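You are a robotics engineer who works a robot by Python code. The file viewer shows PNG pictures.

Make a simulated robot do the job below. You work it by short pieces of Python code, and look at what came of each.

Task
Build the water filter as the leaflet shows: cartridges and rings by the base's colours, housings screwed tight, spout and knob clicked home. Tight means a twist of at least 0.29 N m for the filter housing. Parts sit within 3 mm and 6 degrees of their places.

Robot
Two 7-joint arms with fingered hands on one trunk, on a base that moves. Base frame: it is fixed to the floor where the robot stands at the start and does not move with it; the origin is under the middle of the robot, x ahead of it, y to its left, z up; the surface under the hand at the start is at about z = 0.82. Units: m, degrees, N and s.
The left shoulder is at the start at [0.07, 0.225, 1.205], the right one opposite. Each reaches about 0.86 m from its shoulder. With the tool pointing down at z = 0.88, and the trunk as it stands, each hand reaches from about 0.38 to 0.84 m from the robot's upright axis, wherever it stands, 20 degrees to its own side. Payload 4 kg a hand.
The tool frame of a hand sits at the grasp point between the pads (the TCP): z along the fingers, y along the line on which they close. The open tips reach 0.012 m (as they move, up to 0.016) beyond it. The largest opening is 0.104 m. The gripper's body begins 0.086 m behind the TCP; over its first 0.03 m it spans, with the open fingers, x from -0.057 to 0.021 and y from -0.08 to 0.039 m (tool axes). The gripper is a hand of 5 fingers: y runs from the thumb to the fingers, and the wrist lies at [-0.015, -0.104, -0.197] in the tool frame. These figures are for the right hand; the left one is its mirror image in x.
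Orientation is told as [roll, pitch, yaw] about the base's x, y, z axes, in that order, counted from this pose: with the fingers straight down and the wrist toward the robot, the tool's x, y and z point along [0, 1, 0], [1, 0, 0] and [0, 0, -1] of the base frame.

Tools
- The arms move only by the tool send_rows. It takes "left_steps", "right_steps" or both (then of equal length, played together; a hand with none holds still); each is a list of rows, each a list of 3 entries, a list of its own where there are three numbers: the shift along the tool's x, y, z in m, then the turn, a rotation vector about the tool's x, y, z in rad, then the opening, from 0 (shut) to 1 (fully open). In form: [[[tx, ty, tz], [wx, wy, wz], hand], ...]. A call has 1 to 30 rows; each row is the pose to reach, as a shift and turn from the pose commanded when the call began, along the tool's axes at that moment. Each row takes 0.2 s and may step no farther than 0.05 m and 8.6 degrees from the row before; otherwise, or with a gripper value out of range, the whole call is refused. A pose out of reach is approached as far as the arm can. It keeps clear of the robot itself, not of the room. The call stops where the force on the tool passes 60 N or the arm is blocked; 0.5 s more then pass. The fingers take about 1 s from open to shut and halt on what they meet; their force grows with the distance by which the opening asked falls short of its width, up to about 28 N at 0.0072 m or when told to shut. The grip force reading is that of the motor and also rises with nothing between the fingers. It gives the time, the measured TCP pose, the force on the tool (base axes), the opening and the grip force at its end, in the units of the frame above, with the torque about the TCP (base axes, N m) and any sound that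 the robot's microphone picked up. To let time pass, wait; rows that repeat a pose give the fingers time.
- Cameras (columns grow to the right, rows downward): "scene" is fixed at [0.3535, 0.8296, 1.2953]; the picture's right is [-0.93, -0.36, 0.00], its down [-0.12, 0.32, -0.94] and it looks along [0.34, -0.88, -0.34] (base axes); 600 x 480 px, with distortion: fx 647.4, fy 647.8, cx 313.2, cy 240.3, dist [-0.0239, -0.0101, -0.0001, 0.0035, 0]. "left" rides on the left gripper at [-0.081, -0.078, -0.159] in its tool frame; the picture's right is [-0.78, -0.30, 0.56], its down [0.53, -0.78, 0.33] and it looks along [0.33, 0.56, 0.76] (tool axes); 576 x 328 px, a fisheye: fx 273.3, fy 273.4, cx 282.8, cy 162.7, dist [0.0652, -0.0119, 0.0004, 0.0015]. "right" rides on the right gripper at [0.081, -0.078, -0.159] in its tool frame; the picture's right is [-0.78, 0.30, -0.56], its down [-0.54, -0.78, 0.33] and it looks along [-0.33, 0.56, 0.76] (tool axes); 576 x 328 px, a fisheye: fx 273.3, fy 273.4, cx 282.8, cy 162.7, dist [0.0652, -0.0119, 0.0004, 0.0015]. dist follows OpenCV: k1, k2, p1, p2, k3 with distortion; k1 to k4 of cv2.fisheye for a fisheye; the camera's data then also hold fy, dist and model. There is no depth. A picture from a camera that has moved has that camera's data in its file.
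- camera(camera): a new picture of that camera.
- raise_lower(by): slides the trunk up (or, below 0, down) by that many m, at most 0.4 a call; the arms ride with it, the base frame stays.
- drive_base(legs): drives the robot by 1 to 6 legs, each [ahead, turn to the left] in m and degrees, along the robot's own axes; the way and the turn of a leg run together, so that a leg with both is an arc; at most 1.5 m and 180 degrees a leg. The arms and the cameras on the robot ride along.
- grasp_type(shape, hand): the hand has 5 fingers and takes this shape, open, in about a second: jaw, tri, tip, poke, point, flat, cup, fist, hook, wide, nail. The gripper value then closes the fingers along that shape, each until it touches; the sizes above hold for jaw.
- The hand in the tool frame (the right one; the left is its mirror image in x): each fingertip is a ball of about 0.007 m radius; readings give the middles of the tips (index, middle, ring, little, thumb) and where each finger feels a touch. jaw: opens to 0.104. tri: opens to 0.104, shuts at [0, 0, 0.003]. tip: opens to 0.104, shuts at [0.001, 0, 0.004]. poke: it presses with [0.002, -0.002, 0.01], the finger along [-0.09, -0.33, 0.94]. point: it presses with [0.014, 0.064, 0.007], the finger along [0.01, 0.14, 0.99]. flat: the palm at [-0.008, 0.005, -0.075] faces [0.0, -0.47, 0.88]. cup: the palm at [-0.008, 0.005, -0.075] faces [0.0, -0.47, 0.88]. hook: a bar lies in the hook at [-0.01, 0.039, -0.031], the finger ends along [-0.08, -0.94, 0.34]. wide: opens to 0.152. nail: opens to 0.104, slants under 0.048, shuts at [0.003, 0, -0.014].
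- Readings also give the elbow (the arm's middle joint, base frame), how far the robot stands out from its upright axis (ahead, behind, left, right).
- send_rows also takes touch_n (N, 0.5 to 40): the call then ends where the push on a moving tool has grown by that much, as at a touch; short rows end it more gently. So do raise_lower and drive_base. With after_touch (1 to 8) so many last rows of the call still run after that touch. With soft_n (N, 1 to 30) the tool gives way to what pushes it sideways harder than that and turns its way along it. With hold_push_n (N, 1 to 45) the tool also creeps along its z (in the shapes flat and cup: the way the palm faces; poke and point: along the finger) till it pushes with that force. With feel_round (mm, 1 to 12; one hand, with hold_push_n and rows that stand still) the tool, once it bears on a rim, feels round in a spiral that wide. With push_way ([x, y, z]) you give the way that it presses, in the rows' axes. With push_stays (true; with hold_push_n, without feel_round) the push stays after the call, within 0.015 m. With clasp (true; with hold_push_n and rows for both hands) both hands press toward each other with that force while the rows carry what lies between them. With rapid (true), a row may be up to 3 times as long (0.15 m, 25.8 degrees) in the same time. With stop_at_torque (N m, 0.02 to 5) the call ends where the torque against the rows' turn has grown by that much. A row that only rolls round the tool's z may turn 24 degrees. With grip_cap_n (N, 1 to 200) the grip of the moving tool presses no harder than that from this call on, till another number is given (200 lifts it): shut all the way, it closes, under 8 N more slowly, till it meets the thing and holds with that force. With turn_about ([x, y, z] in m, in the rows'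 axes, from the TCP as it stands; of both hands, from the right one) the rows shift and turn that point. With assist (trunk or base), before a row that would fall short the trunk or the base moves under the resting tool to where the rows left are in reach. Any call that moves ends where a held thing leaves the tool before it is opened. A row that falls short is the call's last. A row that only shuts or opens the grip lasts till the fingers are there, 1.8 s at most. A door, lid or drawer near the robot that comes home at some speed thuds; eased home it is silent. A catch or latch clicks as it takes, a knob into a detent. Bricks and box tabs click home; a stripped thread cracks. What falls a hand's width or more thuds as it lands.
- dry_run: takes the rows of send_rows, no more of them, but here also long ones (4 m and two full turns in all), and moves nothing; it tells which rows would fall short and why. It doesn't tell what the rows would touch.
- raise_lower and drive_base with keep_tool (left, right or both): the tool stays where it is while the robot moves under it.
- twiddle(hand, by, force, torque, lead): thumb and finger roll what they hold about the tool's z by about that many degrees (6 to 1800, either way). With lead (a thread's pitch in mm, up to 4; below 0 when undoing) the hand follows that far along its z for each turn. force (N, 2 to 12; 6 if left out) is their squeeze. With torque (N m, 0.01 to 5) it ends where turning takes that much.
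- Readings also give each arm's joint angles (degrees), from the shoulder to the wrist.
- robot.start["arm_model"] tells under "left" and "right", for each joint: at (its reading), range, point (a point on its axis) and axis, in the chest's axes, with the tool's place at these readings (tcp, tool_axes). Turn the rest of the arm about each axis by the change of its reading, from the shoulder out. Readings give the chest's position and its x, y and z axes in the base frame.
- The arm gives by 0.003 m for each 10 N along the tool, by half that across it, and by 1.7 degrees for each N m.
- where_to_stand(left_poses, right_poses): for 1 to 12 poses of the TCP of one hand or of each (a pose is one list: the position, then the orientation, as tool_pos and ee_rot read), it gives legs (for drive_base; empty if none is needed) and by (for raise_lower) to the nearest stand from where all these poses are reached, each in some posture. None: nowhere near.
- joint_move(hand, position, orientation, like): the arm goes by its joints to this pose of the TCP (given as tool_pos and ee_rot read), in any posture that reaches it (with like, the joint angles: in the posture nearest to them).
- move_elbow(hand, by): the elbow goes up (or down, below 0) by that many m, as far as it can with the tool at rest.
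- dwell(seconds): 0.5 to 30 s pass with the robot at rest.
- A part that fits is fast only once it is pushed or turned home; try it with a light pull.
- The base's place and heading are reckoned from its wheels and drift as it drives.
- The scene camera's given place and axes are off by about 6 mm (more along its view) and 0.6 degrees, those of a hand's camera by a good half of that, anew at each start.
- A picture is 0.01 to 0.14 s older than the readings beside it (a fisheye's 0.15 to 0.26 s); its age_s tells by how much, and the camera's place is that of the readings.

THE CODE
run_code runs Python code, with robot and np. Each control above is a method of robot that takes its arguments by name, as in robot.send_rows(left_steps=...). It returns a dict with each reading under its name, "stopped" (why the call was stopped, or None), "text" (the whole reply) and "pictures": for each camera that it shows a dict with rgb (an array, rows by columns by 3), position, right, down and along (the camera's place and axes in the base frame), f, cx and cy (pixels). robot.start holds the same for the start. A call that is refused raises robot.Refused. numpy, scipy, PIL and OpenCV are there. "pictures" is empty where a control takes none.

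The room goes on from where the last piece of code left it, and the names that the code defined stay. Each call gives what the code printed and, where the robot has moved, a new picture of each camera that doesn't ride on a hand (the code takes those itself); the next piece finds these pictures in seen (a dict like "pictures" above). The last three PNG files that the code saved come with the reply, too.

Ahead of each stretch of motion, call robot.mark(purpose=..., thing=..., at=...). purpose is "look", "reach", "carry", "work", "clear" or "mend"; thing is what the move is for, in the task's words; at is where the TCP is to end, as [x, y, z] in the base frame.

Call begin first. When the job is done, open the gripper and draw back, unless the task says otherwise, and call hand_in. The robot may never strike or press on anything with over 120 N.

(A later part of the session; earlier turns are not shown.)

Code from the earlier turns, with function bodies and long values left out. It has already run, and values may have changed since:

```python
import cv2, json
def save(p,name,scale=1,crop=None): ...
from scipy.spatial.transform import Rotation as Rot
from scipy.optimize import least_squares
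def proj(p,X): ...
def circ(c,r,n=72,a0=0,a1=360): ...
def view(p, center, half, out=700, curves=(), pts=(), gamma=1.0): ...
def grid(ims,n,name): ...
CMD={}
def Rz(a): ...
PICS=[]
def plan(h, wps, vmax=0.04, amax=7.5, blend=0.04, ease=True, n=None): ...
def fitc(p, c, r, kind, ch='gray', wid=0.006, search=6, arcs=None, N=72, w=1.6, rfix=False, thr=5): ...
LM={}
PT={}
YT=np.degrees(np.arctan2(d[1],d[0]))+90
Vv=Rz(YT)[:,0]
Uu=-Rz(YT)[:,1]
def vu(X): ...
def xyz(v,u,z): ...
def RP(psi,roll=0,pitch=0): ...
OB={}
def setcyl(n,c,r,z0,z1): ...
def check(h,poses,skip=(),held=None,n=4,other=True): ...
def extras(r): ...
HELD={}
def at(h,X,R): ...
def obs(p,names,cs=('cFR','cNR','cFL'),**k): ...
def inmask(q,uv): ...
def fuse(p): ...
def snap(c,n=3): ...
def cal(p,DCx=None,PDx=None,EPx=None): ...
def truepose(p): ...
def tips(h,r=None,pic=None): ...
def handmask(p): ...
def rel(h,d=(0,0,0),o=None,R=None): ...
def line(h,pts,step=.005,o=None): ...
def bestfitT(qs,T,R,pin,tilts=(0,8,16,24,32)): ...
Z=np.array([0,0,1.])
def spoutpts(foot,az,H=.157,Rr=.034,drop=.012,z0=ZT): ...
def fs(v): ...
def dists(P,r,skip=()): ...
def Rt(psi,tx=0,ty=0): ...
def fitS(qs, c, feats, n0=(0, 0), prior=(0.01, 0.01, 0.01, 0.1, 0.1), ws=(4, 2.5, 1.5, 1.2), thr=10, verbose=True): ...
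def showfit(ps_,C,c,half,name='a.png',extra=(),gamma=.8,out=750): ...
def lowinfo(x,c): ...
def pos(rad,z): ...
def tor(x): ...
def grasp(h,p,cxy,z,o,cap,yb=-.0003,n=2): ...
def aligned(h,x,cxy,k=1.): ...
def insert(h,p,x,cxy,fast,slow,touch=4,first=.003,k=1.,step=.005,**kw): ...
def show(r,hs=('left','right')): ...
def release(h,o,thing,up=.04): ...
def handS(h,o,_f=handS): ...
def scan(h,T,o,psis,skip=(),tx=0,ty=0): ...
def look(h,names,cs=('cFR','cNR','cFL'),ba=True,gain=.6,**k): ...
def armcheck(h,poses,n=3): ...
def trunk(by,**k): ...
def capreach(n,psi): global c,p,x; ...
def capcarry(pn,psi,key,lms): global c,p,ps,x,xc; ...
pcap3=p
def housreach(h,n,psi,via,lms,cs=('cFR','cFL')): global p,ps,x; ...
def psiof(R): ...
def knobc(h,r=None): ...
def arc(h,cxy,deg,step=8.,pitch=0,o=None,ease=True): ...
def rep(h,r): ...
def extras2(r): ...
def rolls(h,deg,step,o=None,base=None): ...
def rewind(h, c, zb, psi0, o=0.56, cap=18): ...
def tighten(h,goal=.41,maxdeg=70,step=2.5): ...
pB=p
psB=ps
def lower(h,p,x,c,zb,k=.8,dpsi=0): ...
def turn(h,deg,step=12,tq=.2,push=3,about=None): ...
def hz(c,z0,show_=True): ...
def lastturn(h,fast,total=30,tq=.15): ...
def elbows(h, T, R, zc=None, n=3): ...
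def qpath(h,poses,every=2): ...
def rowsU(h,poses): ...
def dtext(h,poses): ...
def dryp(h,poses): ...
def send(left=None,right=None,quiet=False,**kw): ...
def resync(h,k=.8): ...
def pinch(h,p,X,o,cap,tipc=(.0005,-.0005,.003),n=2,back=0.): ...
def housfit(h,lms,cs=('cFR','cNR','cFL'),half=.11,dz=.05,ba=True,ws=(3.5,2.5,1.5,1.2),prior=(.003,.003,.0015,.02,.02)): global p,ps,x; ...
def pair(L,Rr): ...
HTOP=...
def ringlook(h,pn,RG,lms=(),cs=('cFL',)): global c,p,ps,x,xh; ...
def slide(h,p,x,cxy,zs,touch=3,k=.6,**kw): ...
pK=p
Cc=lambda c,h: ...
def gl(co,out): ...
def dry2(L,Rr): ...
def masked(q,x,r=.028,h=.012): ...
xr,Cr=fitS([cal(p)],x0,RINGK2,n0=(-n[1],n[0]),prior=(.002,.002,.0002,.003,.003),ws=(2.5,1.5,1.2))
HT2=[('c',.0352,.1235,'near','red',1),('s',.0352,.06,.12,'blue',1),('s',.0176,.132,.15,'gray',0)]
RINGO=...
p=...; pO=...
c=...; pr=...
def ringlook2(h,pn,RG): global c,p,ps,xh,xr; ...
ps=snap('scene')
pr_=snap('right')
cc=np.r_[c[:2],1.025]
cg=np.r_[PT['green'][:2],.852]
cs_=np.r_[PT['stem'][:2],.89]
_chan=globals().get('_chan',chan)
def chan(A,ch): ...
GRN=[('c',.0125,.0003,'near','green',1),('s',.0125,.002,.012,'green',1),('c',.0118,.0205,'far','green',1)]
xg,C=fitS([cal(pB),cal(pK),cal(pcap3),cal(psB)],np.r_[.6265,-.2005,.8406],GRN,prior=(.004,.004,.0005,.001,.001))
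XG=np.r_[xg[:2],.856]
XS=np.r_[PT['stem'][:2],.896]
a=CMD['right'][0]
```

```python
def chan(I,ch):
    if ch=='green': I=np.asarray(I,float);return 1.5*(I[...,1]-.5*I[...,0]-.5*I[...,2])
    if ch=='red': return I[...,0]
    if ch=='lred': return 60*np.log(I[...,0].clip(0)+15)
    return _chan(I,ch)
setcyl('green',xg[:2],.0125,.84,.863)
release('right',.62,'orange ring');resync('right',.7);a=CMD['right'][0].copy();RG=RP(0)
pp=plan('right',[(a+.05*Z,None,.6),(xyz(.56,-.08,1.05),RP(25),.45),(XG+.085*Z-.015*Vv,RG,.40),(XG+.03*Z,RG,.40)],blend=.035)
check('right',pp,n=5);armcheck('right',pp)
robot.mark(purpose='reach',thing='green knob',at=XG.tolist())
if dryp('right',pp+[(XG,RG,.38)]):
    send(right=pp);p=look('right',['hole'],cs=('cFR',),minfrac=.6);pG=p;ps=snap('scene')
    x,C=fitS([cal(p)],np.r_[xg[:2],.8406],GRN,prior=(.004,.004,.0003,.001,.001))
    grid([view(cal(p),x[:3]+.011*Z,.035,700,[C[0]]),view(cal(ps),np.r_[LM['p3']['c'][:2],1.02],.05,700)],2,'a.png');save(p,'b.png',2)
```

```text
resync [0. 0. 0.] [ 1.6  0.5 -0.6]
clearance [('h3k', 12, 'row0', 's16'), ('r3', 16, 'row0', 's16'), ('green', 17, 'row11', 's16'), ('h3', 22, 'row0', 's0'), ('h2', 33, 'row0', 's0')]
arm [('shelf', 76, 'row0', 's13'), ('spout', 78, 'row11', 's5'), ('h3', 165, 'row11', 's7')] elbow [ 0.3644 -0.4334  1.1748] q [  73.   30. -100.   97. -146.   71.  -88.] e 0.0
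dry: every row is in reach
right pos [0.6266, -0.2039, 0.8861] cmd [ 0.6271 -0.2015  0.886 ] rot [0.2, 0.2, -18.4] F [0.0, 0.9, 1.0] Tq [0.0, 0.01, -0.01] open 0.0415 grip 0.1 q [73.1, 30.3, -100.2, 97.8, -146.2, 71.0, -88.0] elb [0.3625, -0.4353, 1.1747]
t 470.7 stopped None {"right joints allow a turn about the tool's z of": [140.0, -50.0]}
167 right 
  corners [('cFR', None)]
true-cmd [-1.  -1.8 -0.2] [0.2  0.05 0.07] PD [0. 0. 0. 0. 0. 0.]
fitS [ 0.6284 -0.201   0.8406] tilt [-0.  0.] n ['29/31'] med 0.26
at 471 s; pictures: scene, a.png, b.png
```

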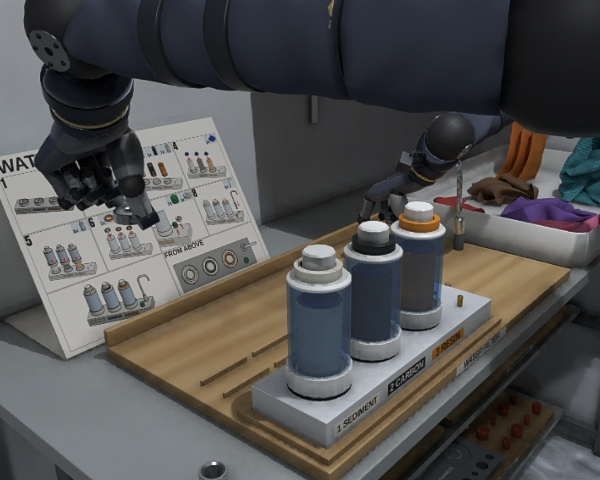

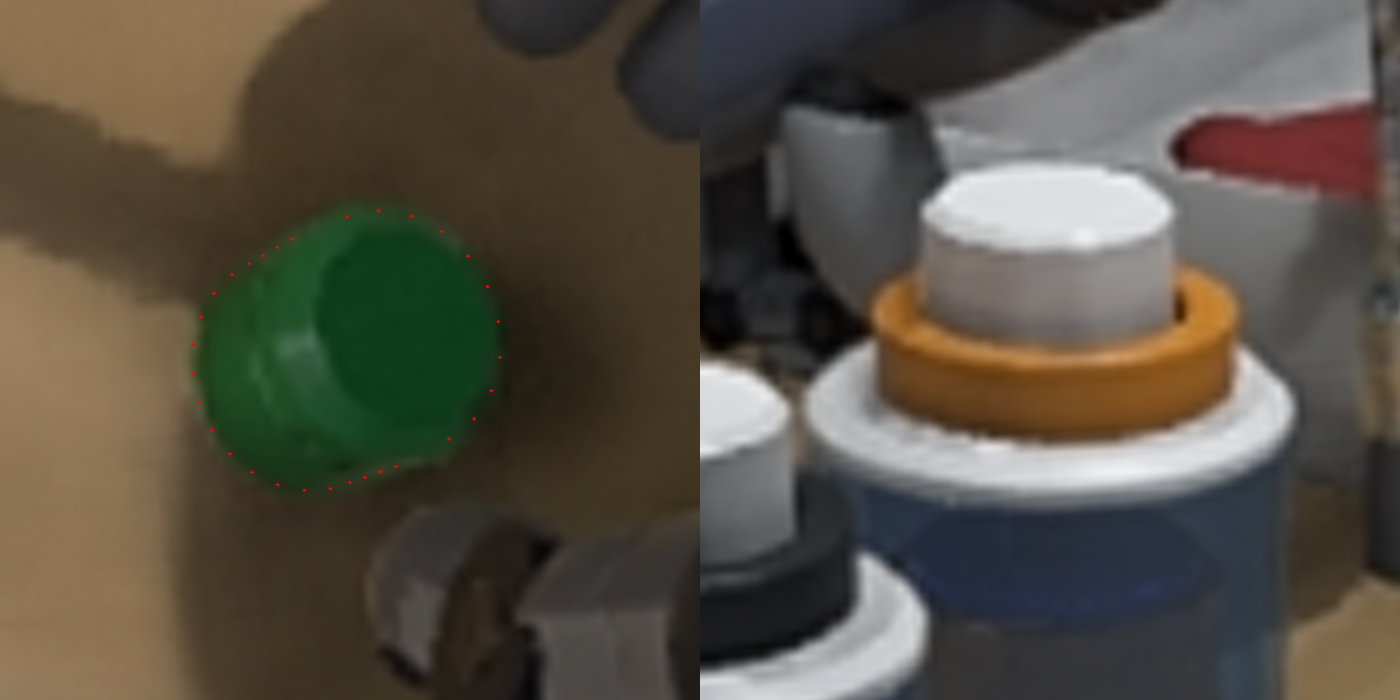

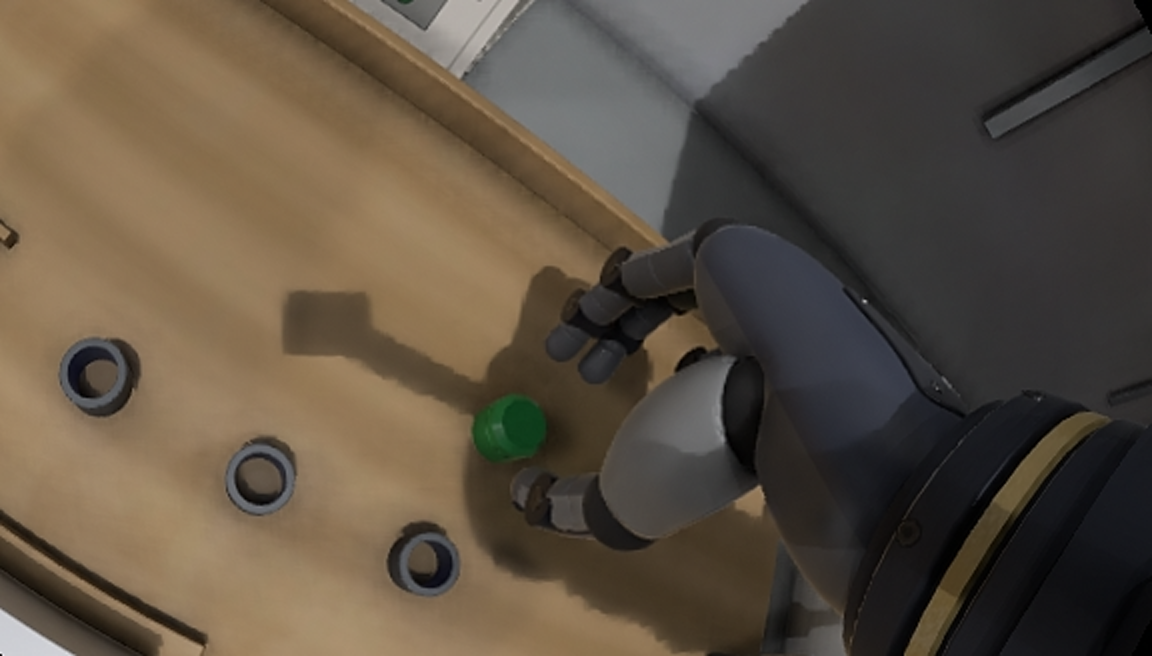

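```python
T,R=truepose(p);d=np.r_[x[:2],.8406+.0115]-R@np.array([0,0,.0035])-T;print(d)
r=send(right=plan('right',[rel('right',d*[1,1,.35],.38),rel('right',d,.36)],vmax=.013,blend=.005),quiet=True);print(r['right_tool_pos'],r['right_force'],r.get('right_touch'))
r=send(right=[rel('right',o=0)]*2,grip_cap_n=14);print(r['right_fingertips'])
OB.pop('green',None)
if r['right_opening']>.012:
    resync('right',.6);b=CMD['right'][0].copy();c=PT['stem'];RS=RP(-15);HELD['right']=(np.array([0,0,.015]),np.array([0,0,-1.]));TR=at('right',[c[0],c[1],.912],RS)
    pr=plan('right',[(b+.06*Z,None),(TR+.03*Z+.04*Uu+.01*Vv,RS),(TR+.012*Z,RS),(TR,RS)],blend=.03,vmax=.035)
    GH=np.array([[0,0,.006,.013]]);check('right',pr,held=GH,n=5);armcheck('right',pr)
    robot.mark(purpose='carry',thing='green knob',at=[*c[:2].tolist(),.897])
    if dryp('right',pr+[(TR-.03*Z,RS,0)]):
        send(right=pr);p=look('right',['hole'],cs=('cFR','cNR'),minfrac=.6);ps=snap('scene');T,R=truepose(p)
        x,C=fitS([cal(p),cal(ps)],T+R@HELD['right'][0],GRN,prior=(.002,.002,.002,.03,.03));print('in tool',R.T@(x[:3]-T))
        stemc=np.vstack([circ(np.r_[c[:2],z_],.0037,12) for z_ in(.8807,.894)])
        showfit([p,ps],C,x[:3]-.008*Z,.035,extra=[stemc])
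```

```text
[ 0.0023  0.0023 -0.0302]
[0.6292, -0.1998, 0.8546] [-0.5, -0.5, 0.1] None
right pos [0.6291, -0.2002, 0.8547] cmd [ 0.6288 -0.2003  0.8557] rot [0.2, 0.0, -18.5] F [-0.2, 0.5, -0.1] Tq [0.0, 0.03, -0.01] open 0.019 grip 10.8 q [70.3, 28.2, -101.3, 93.6, -148.9, 68.4, -86.9] elb [0.3669, -0.4265, 1.1574]
t 474.1 stopped None {'right_mean force': [-0.21, 0.04, 0.19], 'right_touch': [[0.0059, 0.0097, 0.0029], [-0.0071, 0.0122, 0.0037], None, None, [0.0005, -0.0121, 0.0019]], "right joints allow a turn about the tool's z of": [120.0, -50.0]}
[[0.0089, 0.0145, 0.0042], [-0.0092, 0.0178, 0.0038], [-0.0248, -0.0072, -0.0589], [-0.0354, -0.0078, -0.065], [0.0008, -0.0169, 0.0027]]
resync [ 0.11 -0.08 -0.05] [ 0.3  0.1 -1. ]
clearance [('stem', 10, 'row10', 's30'), ('h3', 21, 'row10', 's23'), ('base', 27, 'row10', 's30'), ('r3', 32, 'row10', 's23'), ('p3', 38, 'row10', 's0')]
arm [('spout', 72, 'row0', 's5'), ('shelf', 78, 'row7', 's13'), ('h3k', 106, 'row10', 's7')] elbow [ 0.4295 -0.2604  1.1768] q [  76.   -3. -105.  109. -133.  109.  -44.] e 0.0002
dry: every row is in reach
right pos [0.462, -0.0059, 0.9256] cmd [ 0.4623 -0.0057  0.927 ] rot [-0.3, 0.1, -33.4] F [0.4, -0.2, -0.1] Tq [0.01, -0.02, -0.01] open 0.0176 grip 14.4 q [71.2, -2.0, -102.1, 109.0, -137.5, 112.6, -47.2] elb [0.4229, -0.2617, 1.152]
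t 476.8 stopped None {'right_touch': [[0.0045, 0.0105, 0.0031], [-0.0067, 0.0118, 0.0045], None, None, [0.0001, -0.0119, 0.0023]], "right joints allow a turn about the tool's z of": [280.0, -120.0]}
169 right 
  corners [('cFR', None), ('cNR', None)]
true-cmd [-0.6  0.6 -0.9] [-0.24  0.25  0.21] PD [0. 0. 0. 0. 0. 0.]
fitS [ 0.4615 -0.0079  0.9127] tilt [ 0.1 -1.5] n ['7/31', '20/31'] med 0.21
in tool [-0.0024  0.0014  0.0134]
at 477 s; pictures: scene, a.png
```

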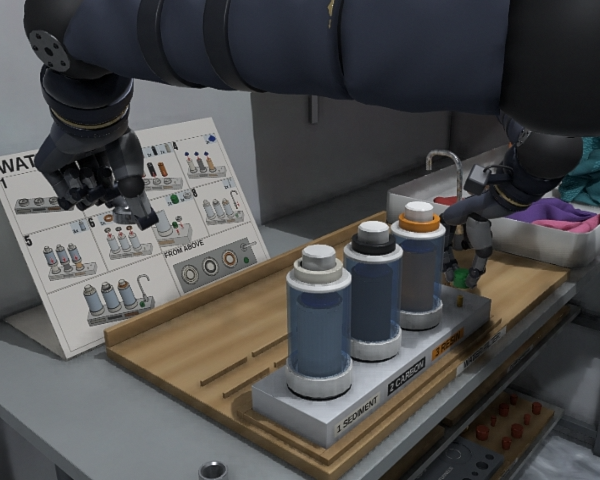

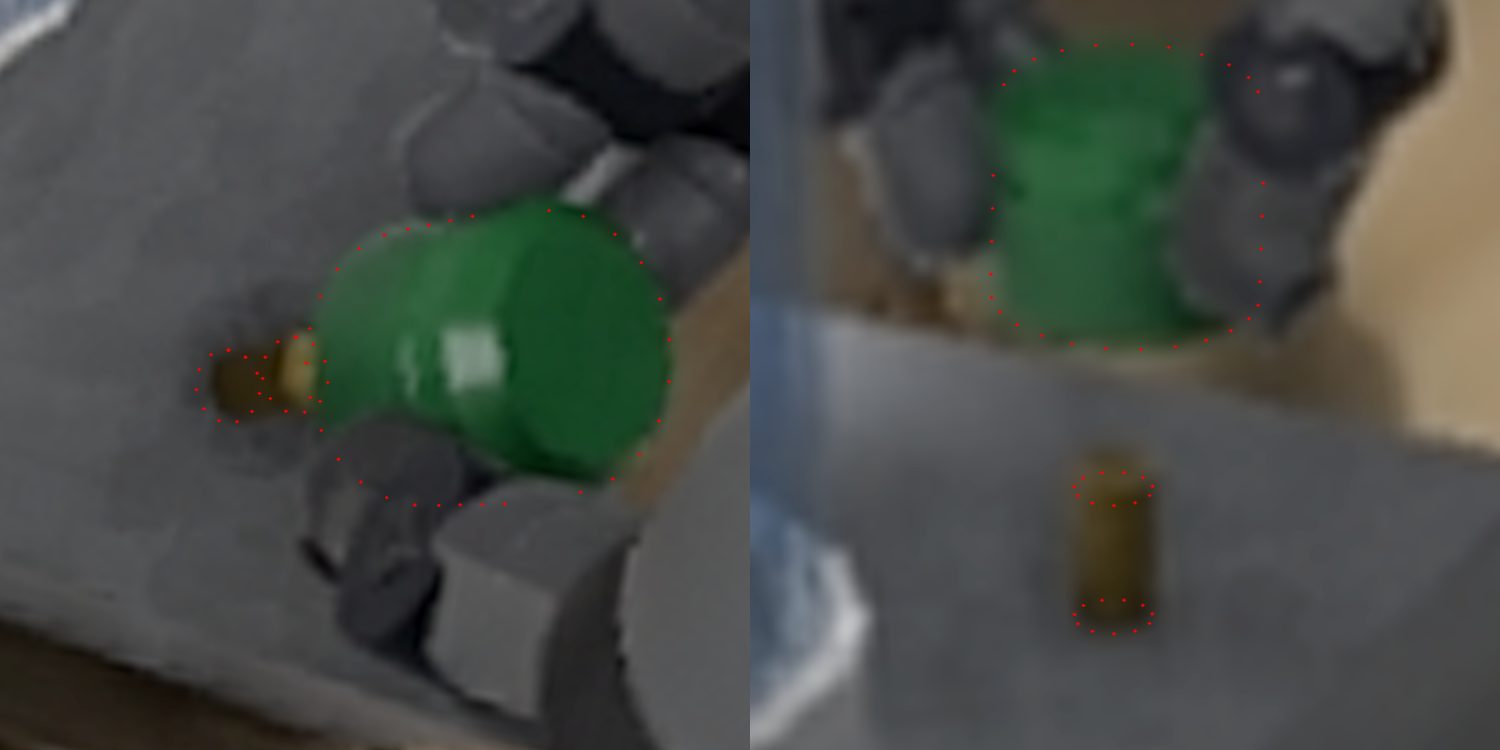

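```python
q=cal(pG);xg2,_=fitS([q],np.r_[.6284,-.201,.8406],GRN,prior=(.004,.004,.0003,.001,.001),verbose=False)
for z in (.021,.022,.023,.024,.025):
    f=fitc(q,np.r_[xg2[:2],.8406+z],.0098,'in-',ch='gray',search=2,w=2,arcs=[(60,260)],thr=3);print(z,((f['c'][:2]-xg2[:2])*1000).round(1),round(f['r'],4),round(f['frac'],2))
def polymask(q,pts_list):
    q=dict(q);M=np.zeros(q['rgb'].shape[:2],np.uint8)
    for P_ in pts_list: cv2.fillPoly(M,[np.round(P_).astype(np.int32)],1)
    q['mask']=M;return q
qh=cal(p);view(qh,x[:3]-.008*Z,.035,750);bk=view.back
qh=polymask(qh,[np.array([bk(u_,v_) for u_,v_ in [(325,470),(350,425),(400,408),(470,430),(510,470),(620,490),(750,400),(750,750),(300,750)]]),np.array([bk(u_,v_) for u_,v_ in [(400,100),(405,205),(460,222),(520,200),(520,100)]])])
GRN2=GRN+[('c',.0098,.023,'near','gray',-1,('left','right'))]
x,C=fitS([qh,cal(ps)],x[:3],GRN2,prior=(.002,.002,.002,.03,.03),ws=(2.5,1.5,1.2),thr=6);print('in tool',R.T@(x[:3]-T))
xk_h,Ck=fitS([qh],x[:3],GRN2,n0=x[3:5],prior=(.002,.002,1e-5,.01,.01),ws=(2.5,1.5,1.2),thr=6)
STEM=[('c',.0036,.0003,'near','blue',-1),('s',.0036,.002,.012,'blue',-1)]
xs_h,C1=fitS([qh],np.r_[c[:2],.8807],STEM,prior=(.003,.003,1e-5,1e-5,1e-5),ws=(2.5,1.5,1.2),thr=6)
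xs_s,C2=fitS([cal(ps)],np.r_[c[:2],.8807],STEM,prior=(.001,.001,.001,1e-5,1e-5),ws=(2.5,1.5,1.2),thr=6)
xk_s,C3=fitS([cal(ps)],x[:3],GRN,n0=x[3:5],prior=(.001,.001,.001,.01,.01),ws=(2.5,1.5,1.2),thr=6)
L_=np.array([.99,.13]);print('hand: knob-stem',(xk_h[:2]-xs_h[:2])*1000,'scene-left comp',(xk_h[:2]-xs_h[:2])@L_*1000,'scene',(xk_s[:2]-xs_s[:2])@L_*1000)
showfit([p,ps],[np.vstack([Ck[0],C1[0]]),np.vstack([C3[0],C2[0]])],x[:3]-.008*Z,.035)
```

```text
0.021 [ 0.6 -1.4] 0.0103 0.75
0.022 [ 0.3 -0.8] 0.0102 0.75
0.023 [ 0.  -0.3] 0.0102 0.75
0.024 [-0.3  0.3] 0.01 0.75
0.025 [-0.6  0.9] 0.01 0.75
fitS [ 0.4615 -0.0077  0.9125] tilt [ 3.2 -0.1] n ['24/41', '21/31'] med 0.23
in tool [-0.0022  0.0013  0.0136]
fitS [ 0.4616 -0.0077  0.9125] tilt [ 3.3 -0.1] n ['23/41'] med 0.15
fitS [ 0.4627 -0.0074  0.8807] tilt [-0.  0.] n ['17/18'] med 0.25
fitS [ 0.4624 -0.0058  0.8812] tilt [ 0. -0.] n ['18/18'] med 0.22
fitS [ 0.4612 -0.0077  0.9123] tilt [ 3.2 -0.2] n ['21/31'] med 0.27
hand: knob-stem [-1.1073 -0.3141] scene-left comp -1.1370733136523812 scene -1.4873384418105347
at 477 s; pictures: a.png
```

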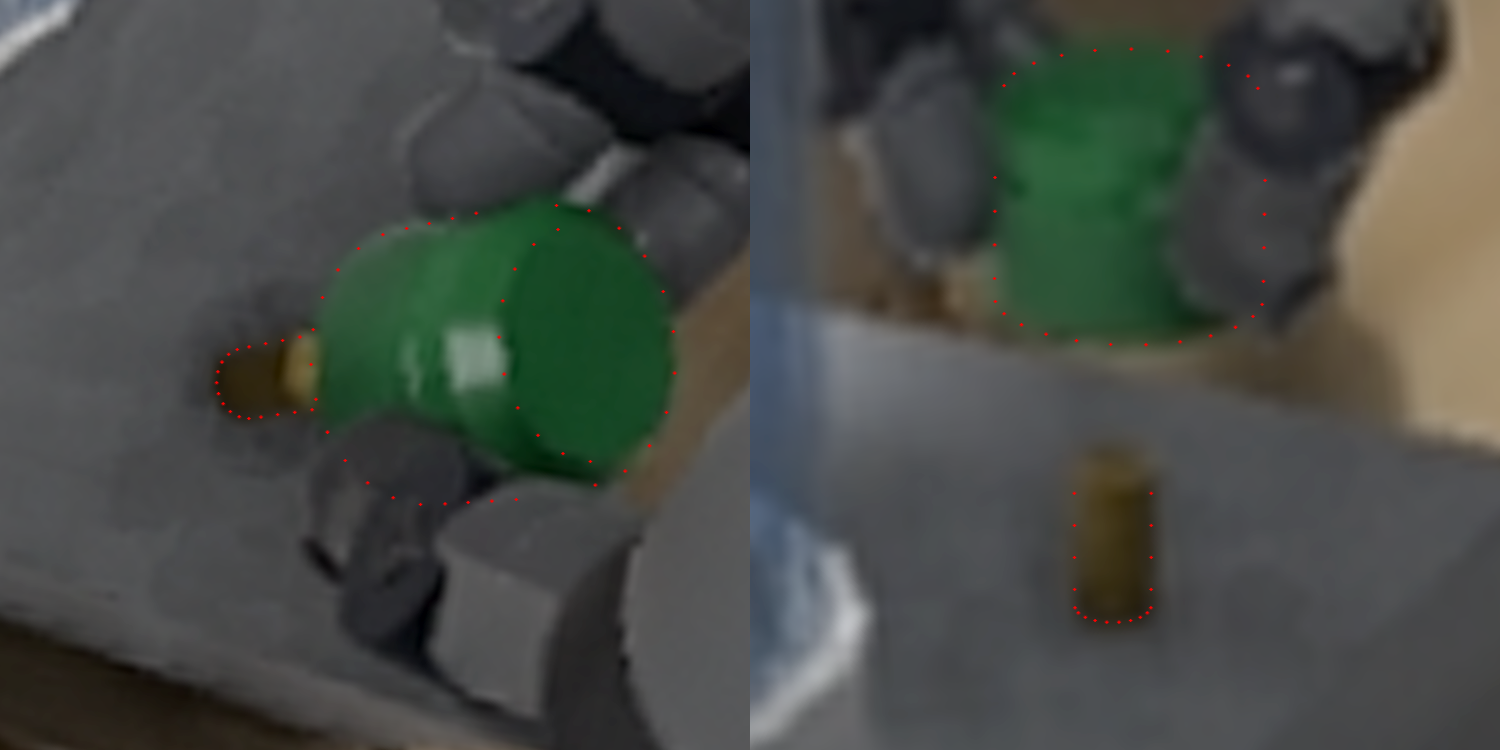

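```python
robot.mark(purpose='work',thing='green knob',at=[*c[:2].tolist(),.895])
r=slide('right',p,xk_h,xk_h[:2]+[.0012,.0007],[.001,.005,.009,.012,.014,.016,.018,.020,.022,.024,.026,.028,.030,.032,.034],touch=5,k=.5,grip_cap_n=22)
```

```text
right pos [0.4622, -0.0045, 0.8955] cmd [ 0.4622 -0.0045  0.8955] rot [-1.6, -1.0, -33.3] F [1.0, 0.4, 1.7] Tq [-0.02, -0.01, 0.02] open 0.0166 grip 22.3 q [63.6, -2.0, -101.2, 105.3, -146.2, 114.3, -52.5] elb [0.4076, -0.2598, 1.1158]
t 481.0 stopped stopped in row 15 (right hand): the force on the tool changed by as much as was asked; the commanded pose now lies on the row's line, as far along as the tool got {'right_touch': [[0.0062, 0.009, 0.003], [-0.0077, 0.012, 0.0022], None, None, [-0.0013, -0.0116, 0.0015]], "right joints allow a turn about the tool's z of": [270.0, -120.0], 'heard': 'snap'}
went down 0.0306 bottom at 0.8819
  > heard: snap
at 481 s; pictures: scene
```

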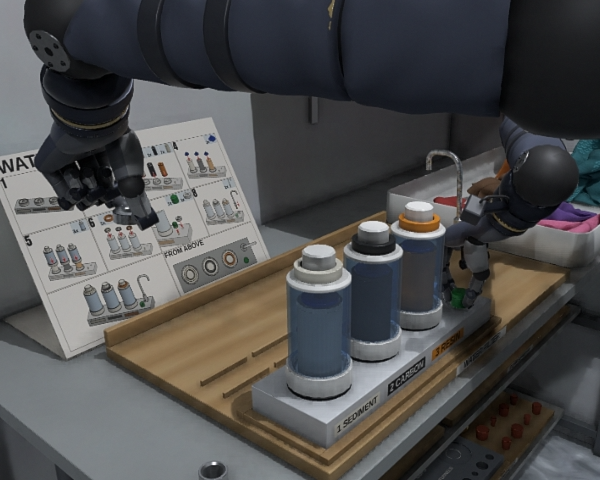

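```python
z0=r['right_tool_pos'][2]
r=send(right=line('right',[(0,0,-.006)],step=.0015),touch_n=9,quiet=True);print('press',r['right_tool_pos'][2]-z0,r['right_force'],r['stopped'],r.get('heard'))
F1=r['right_force'][2]
r=send(right=line('right',[(0,0,.006)],step=.001),touch_n=round(max(F1,0)+3,1),quiet=True);print('pull',r['right_tool_pos'][2]-z0,r['right_force'],r['stopped'],r.get('heard'))
ps=snap('scene');pr_=snap('right');cc=np.r_[c[:2],.892]
x2,C=fitS([cal(ps)],np.r_[c[:2],.8815],GRN,prior=(.0003,.0003,.003,.01,.01),ws=(2.5,1.5,1.2),thr=6)
grid([view(cal(ps),cc,.03,600,[C[0]],gamma=.7),view(cal(pr_),cc,.03,600,gamma=.7)],2,'a.png')
```

```text
press -0.00019999999999997797 [0.2, 0.0, 1.5] stopped in row 4 (right hand): the force on the tool changed by as much as was asked; the commanded pose now lies on the row's line, as far along as the tool got None
pull 0.0 [-1.2, -0.9, -0.8] stopped in row 4 (right hand): the force on the tool changed by as much as was asked; the commanded pose now lies on the row's line, as far along as the tool got None
fitS [ 0.4622 -0.0057  0.8833] tilt [-0. -0.] n ['19/31'] med 0.14
at 484 s; pictures: scene, a.png
```

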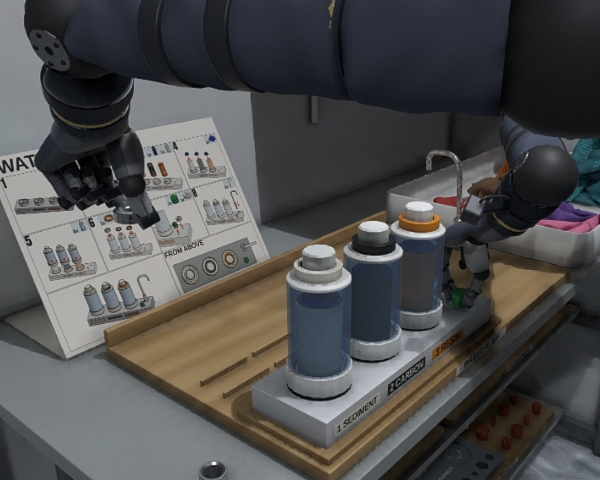

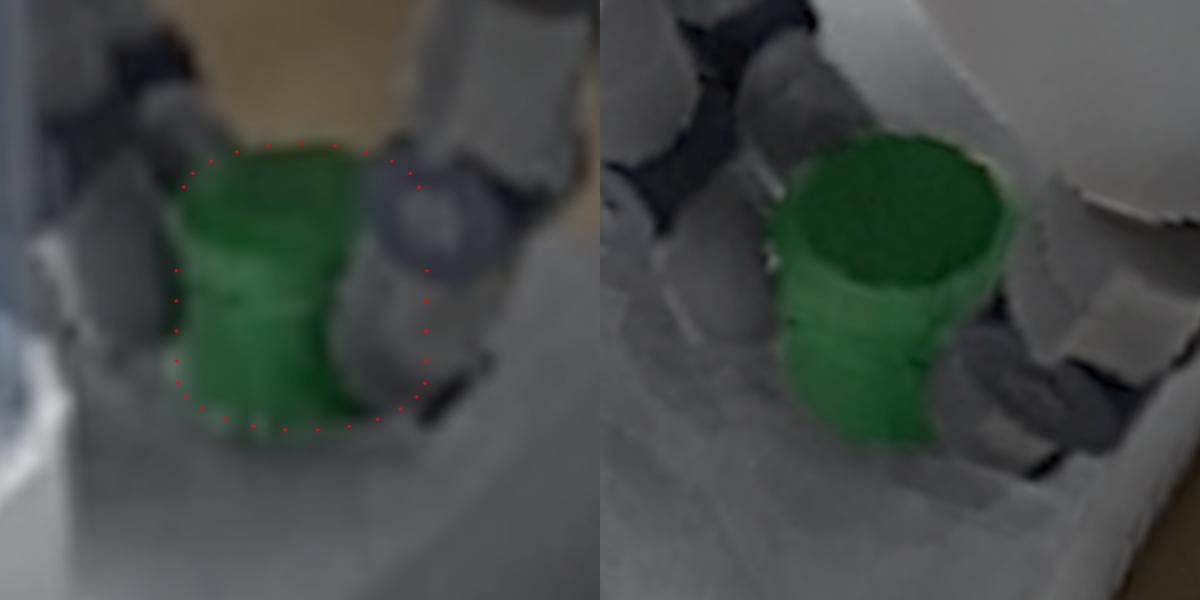

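```python
setcyl('greenS',PT['stem'],.0125,.88,.906)
print(type(PICS),len(PICS))
PL=list(PICS.values()) if isinstance(PICS,dict) else list(PICS)
S0=np.array([.521,-.332,.88]);S1=np.array([.556,-.344,1.01]);cand=[]
for q_ in PL:
    if q_.get('epoch',1)==0: continue
    q=cal(q_);out=[]
    for X_ in (S0,S1):
        dd=X_-q['position'];uv=proj(q,X_)[0];H_,W_=q['rgb'].shape[:2]
        out.append(bool(dd@q['along']>0 and 8<uv[0]<W_-8 and 8<uv[1]<H_-8))
    if q['cam']!='scene' and any(out): cand.append((q_['id'],q['cam'],out,round(np.linalg.norm(S0-q['position']),2),q['position'].round(2).tolist()))
for k_ in cand: print(k_)
```

```text
<class 'list'> 173
(5, 'right', [True, True], np.float64(0.41), [0.43, -0.2, 1.26])
(8, 'right', [True, True], np.float64(0.41), [0.43, -0.2, 1.26])
(10, 'right', [True, True], np.float64(0.41), [0.43, -0.2, 1.26])
(13, 'right', [True, True], np.float64(0.41), [0.43, -0.2, 1.26])
(53, 'right', [True, True], np.float64(0.37), [0.49, -0.13, 1.18])
(56, 'right', [True, True], np.float64(0.36), [0.49, -0.14, 1.18])
(58, 'left', [True, False], np.float64(0.15), [0.52, -0.29, 1.02])
(59, 'right', [True, True], np.float64(0.42), [0.35, -0.3, 1.26])
(61, 'left', [True, False], np.float64(0.12), [0.52, -0.29, 0.99])
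(62, 'left', [True, False], np.float64(0.14), [0.52, -0.28, 1.01])
(77, 'left', [True, True], np.float64(0.39), [0.32, -0.11, 1.13])
(78, 'right', [True, True], np.float64(0.42), [0.35, -0.3, 1.26])
(85, 'left', [True, False], np.float64(0.45), [0.61, 0.03, 1.13])
(94, 'left', [True, False], np.float64(0.25), [0.49, -0.16, 1.06])
(100, 'left', [True, False], np.float64(0.24), [0.46, -0.19, 1.07])
(117, 'left', [True, True], np.float64(0.35), [0.6, -0.16, 1.18])
(151, 'right', [True, False], np.float64(0.28), [0.4, -0.14, 1.05])
(167, 'right', [False, True], np.float64(0.29), [0.57, -0.1, 1.05])
(169, 'right', [True, True], np.float64(0.49), [0.44, 0.11, 1.09])
(172, 'right', [True, True], np.float64(0.49), [0.44, 0.12, 1.05])
at 484 s; pictures: none, as the robot has not moved
```

```python
PI={q_['id']:q_ for q_ in PL}
cS=np.array([.545,-.34,.94])
grid([view(cal(PI[i]),cS,.11,500,gamma=.75) for i in (53,59,77,117,78)]+[view(cal(psB),cS,.11,500,gamma=.75)],3,'a.png')
cF=np.array([.521,-.332,.875])
grid([view(cal(PI[i]),cF,.045,500,gamma=.75) for i in (61,94,100,151,117)]+[view(cal(psB),cF,.045,500,gamma=.75)],3,'b.png')
q=cal(pO);save(pO,'c.png',5,crop=(370,60,490,165))
```

```text
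at 484 s; pictures: a.png, b.png, c.png
```

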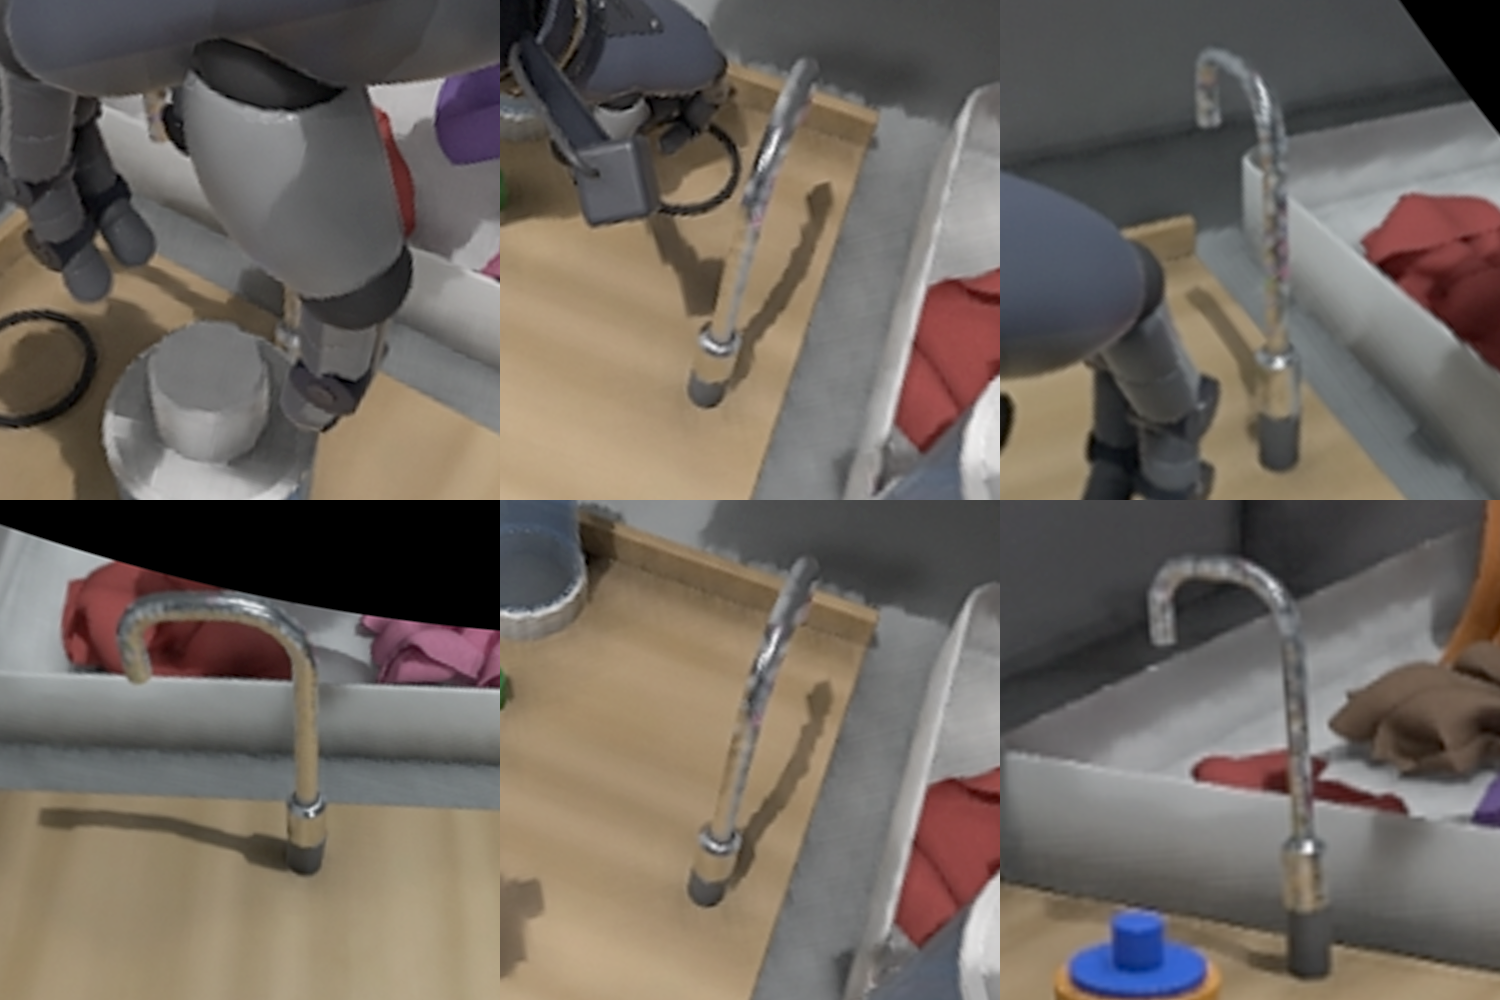

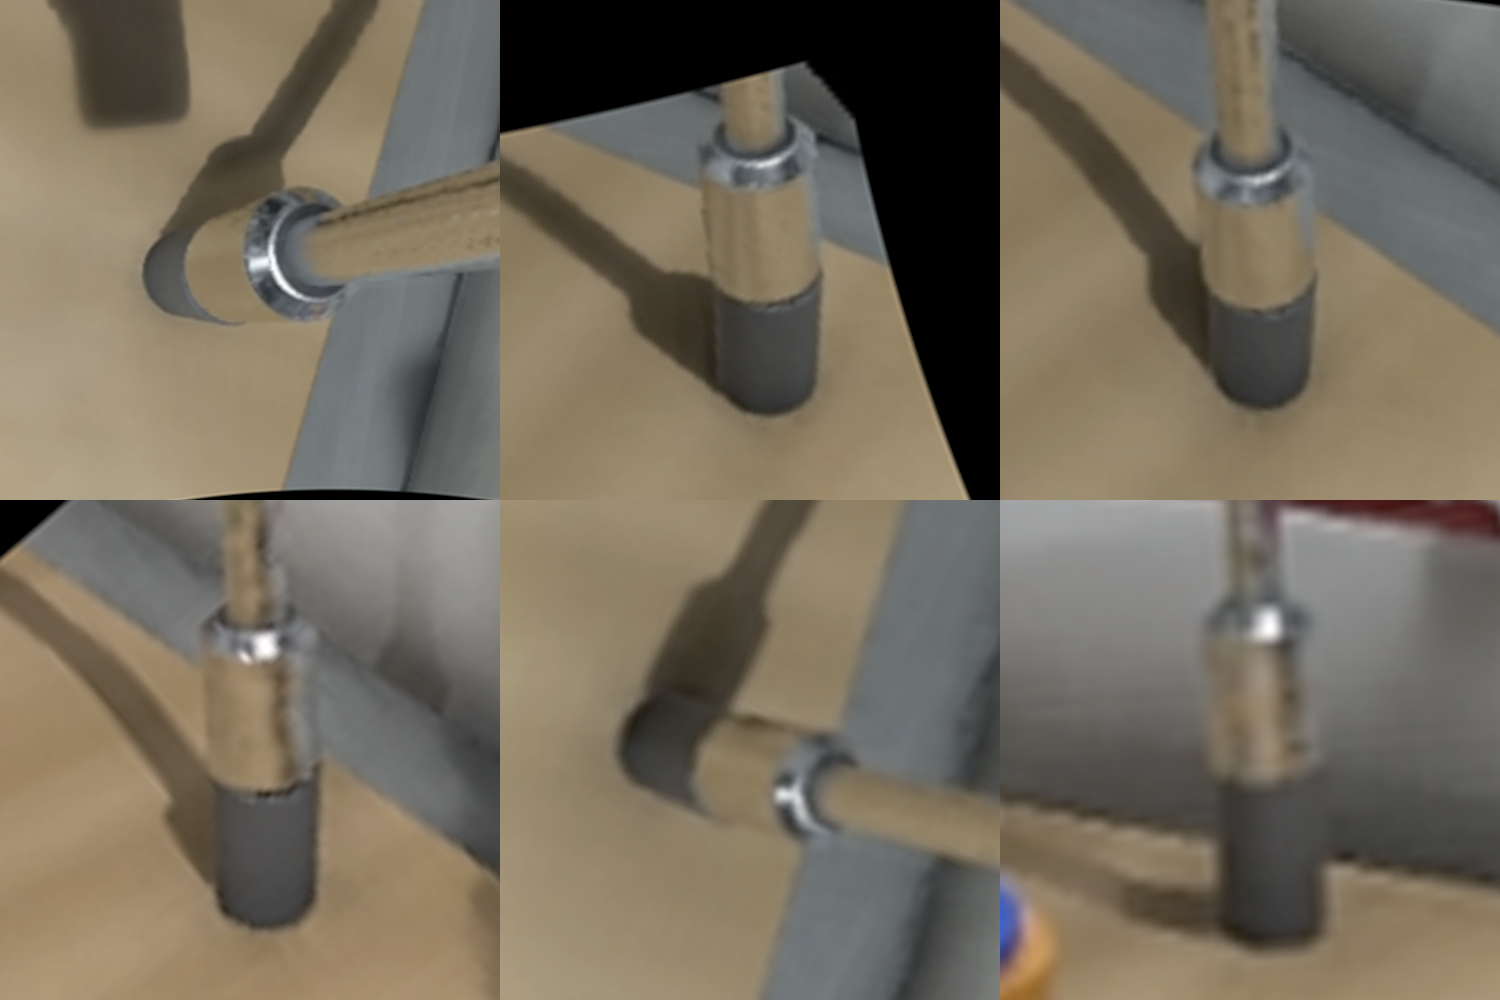

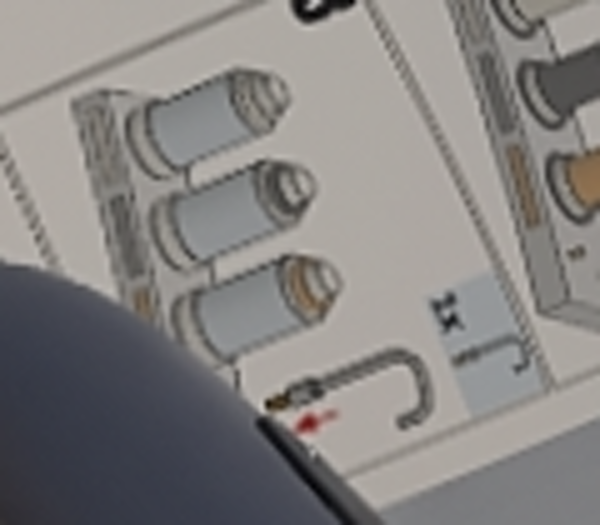

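```python
def spine(par,ns=(10,8,3,8,3)):
    # centre line in the spout frame (origin: underside of the sleeve, x toward the outlet, z up)
    H,R1,Lh,R2,Ld=par;P=[np.c_[np.zeros(ns[0]),np.linspace(.036,H,ns[0],endpoint=False)]]
    t=np.linspace(0,np.pi/2,ns[1],endpoint=False);P.append(np.c_[R1-R1*np.cos(t),H+R1*np.sin(t)])
    P.append(np.c_[R1+np.linspace(0,Lh,ns[2],endpoint=False),np.full(ns[2],H+R1)])
    t=np.linspace(0,np.pi/2,ns[3],endpoint=False);P.append(np.c_[R1+Lh+R2*np.sin(t),H+R1-R2+R2*np.cos(t)])
    P.append(np.c_[np.full(ns[4],R1+Lh+R2),H+R1-R2-np.linspace(0,Ld,ns[4])])
    P=np.vstack(P);return np.c_[P[:,0],np.zeros(len(P)),P[:,1]]
def sprot(s): return Rot.from_rotvec([s[3],s[4],0]).as_matrix()@Rz(np.degrees(s[5]))
def spw(s,P): return s[:3]+np.atleast_2d(P)@sprot(s).T
# points picked on the tube's middle line in the views above (500 px views, half 0.11)
picks={77:[(276,340),(277,290),(276,200),(274,140),(262,100),(243,70),(215,57),(205,80),(209,120)],
       117:[(306,290),(305,230),(304,180),(292,135),(262,112),(215,103),(165,105),(131,125),(131,150),(139,175)],
       78:[(223,330),(238,270),(255,215),(272,160),(292,100),(305,68)],
       'S':[(302,330),(299,240),(294,150),(285,112),(257,82),(222,68),(185,70),(161,92),(163,135)]}
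ends={77:(209,125),117:(140,178),'S':(163,143)};foot={77:(278,415),117:(305,341),78:(211,377),'S':(307,410)}
DATA=[]
for k_,pts in picks.items():
    q=cal(psB if k_=='S' else PI[k_]);view(q,cS,.11,500);DATA.append((q,np.array([view.back(*u_) for u_ in pts]),view.back(*ends[k_]) if k_ in ends else None))
def resid(z):
    s=z[:6];P=spw(s,spine(z[6:],(60,40,20,40,20)));out=[]
    for q,U_,E_ in DATA:
        uv=proj(q,P);out+=list(np.linalg.norm(U_[:,None]-uv[None],axis=2).min(1))
        if E_ is not None: out+=list(uv[-1]-E_)
    return np.r_[out,(s[2]-.8706)*2000,(s[:2]-[.521,-.332])*200]
so=least_squares(resid,[.521,-.332,.8706,0,0,np.radians(YT),.125,.03,.018,.022,.015],x_scale=[.001]*3+[.02]*3+[.001]*5,loss='soft_l1',diff_step=None,jac='3-point')
SS=so.x[:6];SPAR=so.x[6:];print(SS[:3],np.degrees(SS[3:]),SPAR,np.abs(so.fun).mean());Pw=spw(SS,spine(SPAR));print(vu(Pw[[0,10,18,21,-1]]))
grid([view(cal(PI[i]),cS,.11,500,[Pw],gamma=.75) for i in (77,117,78)]+[view(cal(psB),cS,.11,500,[Pw],gamma=.75)],4,'a.png')
sh=np.array([xyz(.65,u_,z_) for u_ in np.linspace(.028,.5,40) for z_ in(1.195,1.222)]+[xyz(v_,.028,z_) for v_ in np.linspace(.65,1.03,30) for z_ in(1.195,1.222)])
ims=[]
for q_ in [PI[i] for i in (169,151,77)]+[[q for q in PL if q['cam']=='scene' and q['id']>=118][0]]:
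    ims.append(view(cal(q_),xyz(.66,.12,1.2),.2,500,[sh],gamma=.7))
grid(ims,4,'b.png')
```

```text
[ 0.5176 -0.3308  0.8706] [  1.4643   3.4901 -18.5564] [0.1229 0.0292 0.019  0.0166 0.0188] 0.4168353150023718
[[0.5982 0.1499 0.9066]
 [0.6039 0.1503 0.9932]
 [0.6349 0.1505 1.0204]
 [0.6539 0.1505 1.0192]
 [0.6681 0.1503 0.9827]]
at 484 s; pictures: a.png, b.png
```

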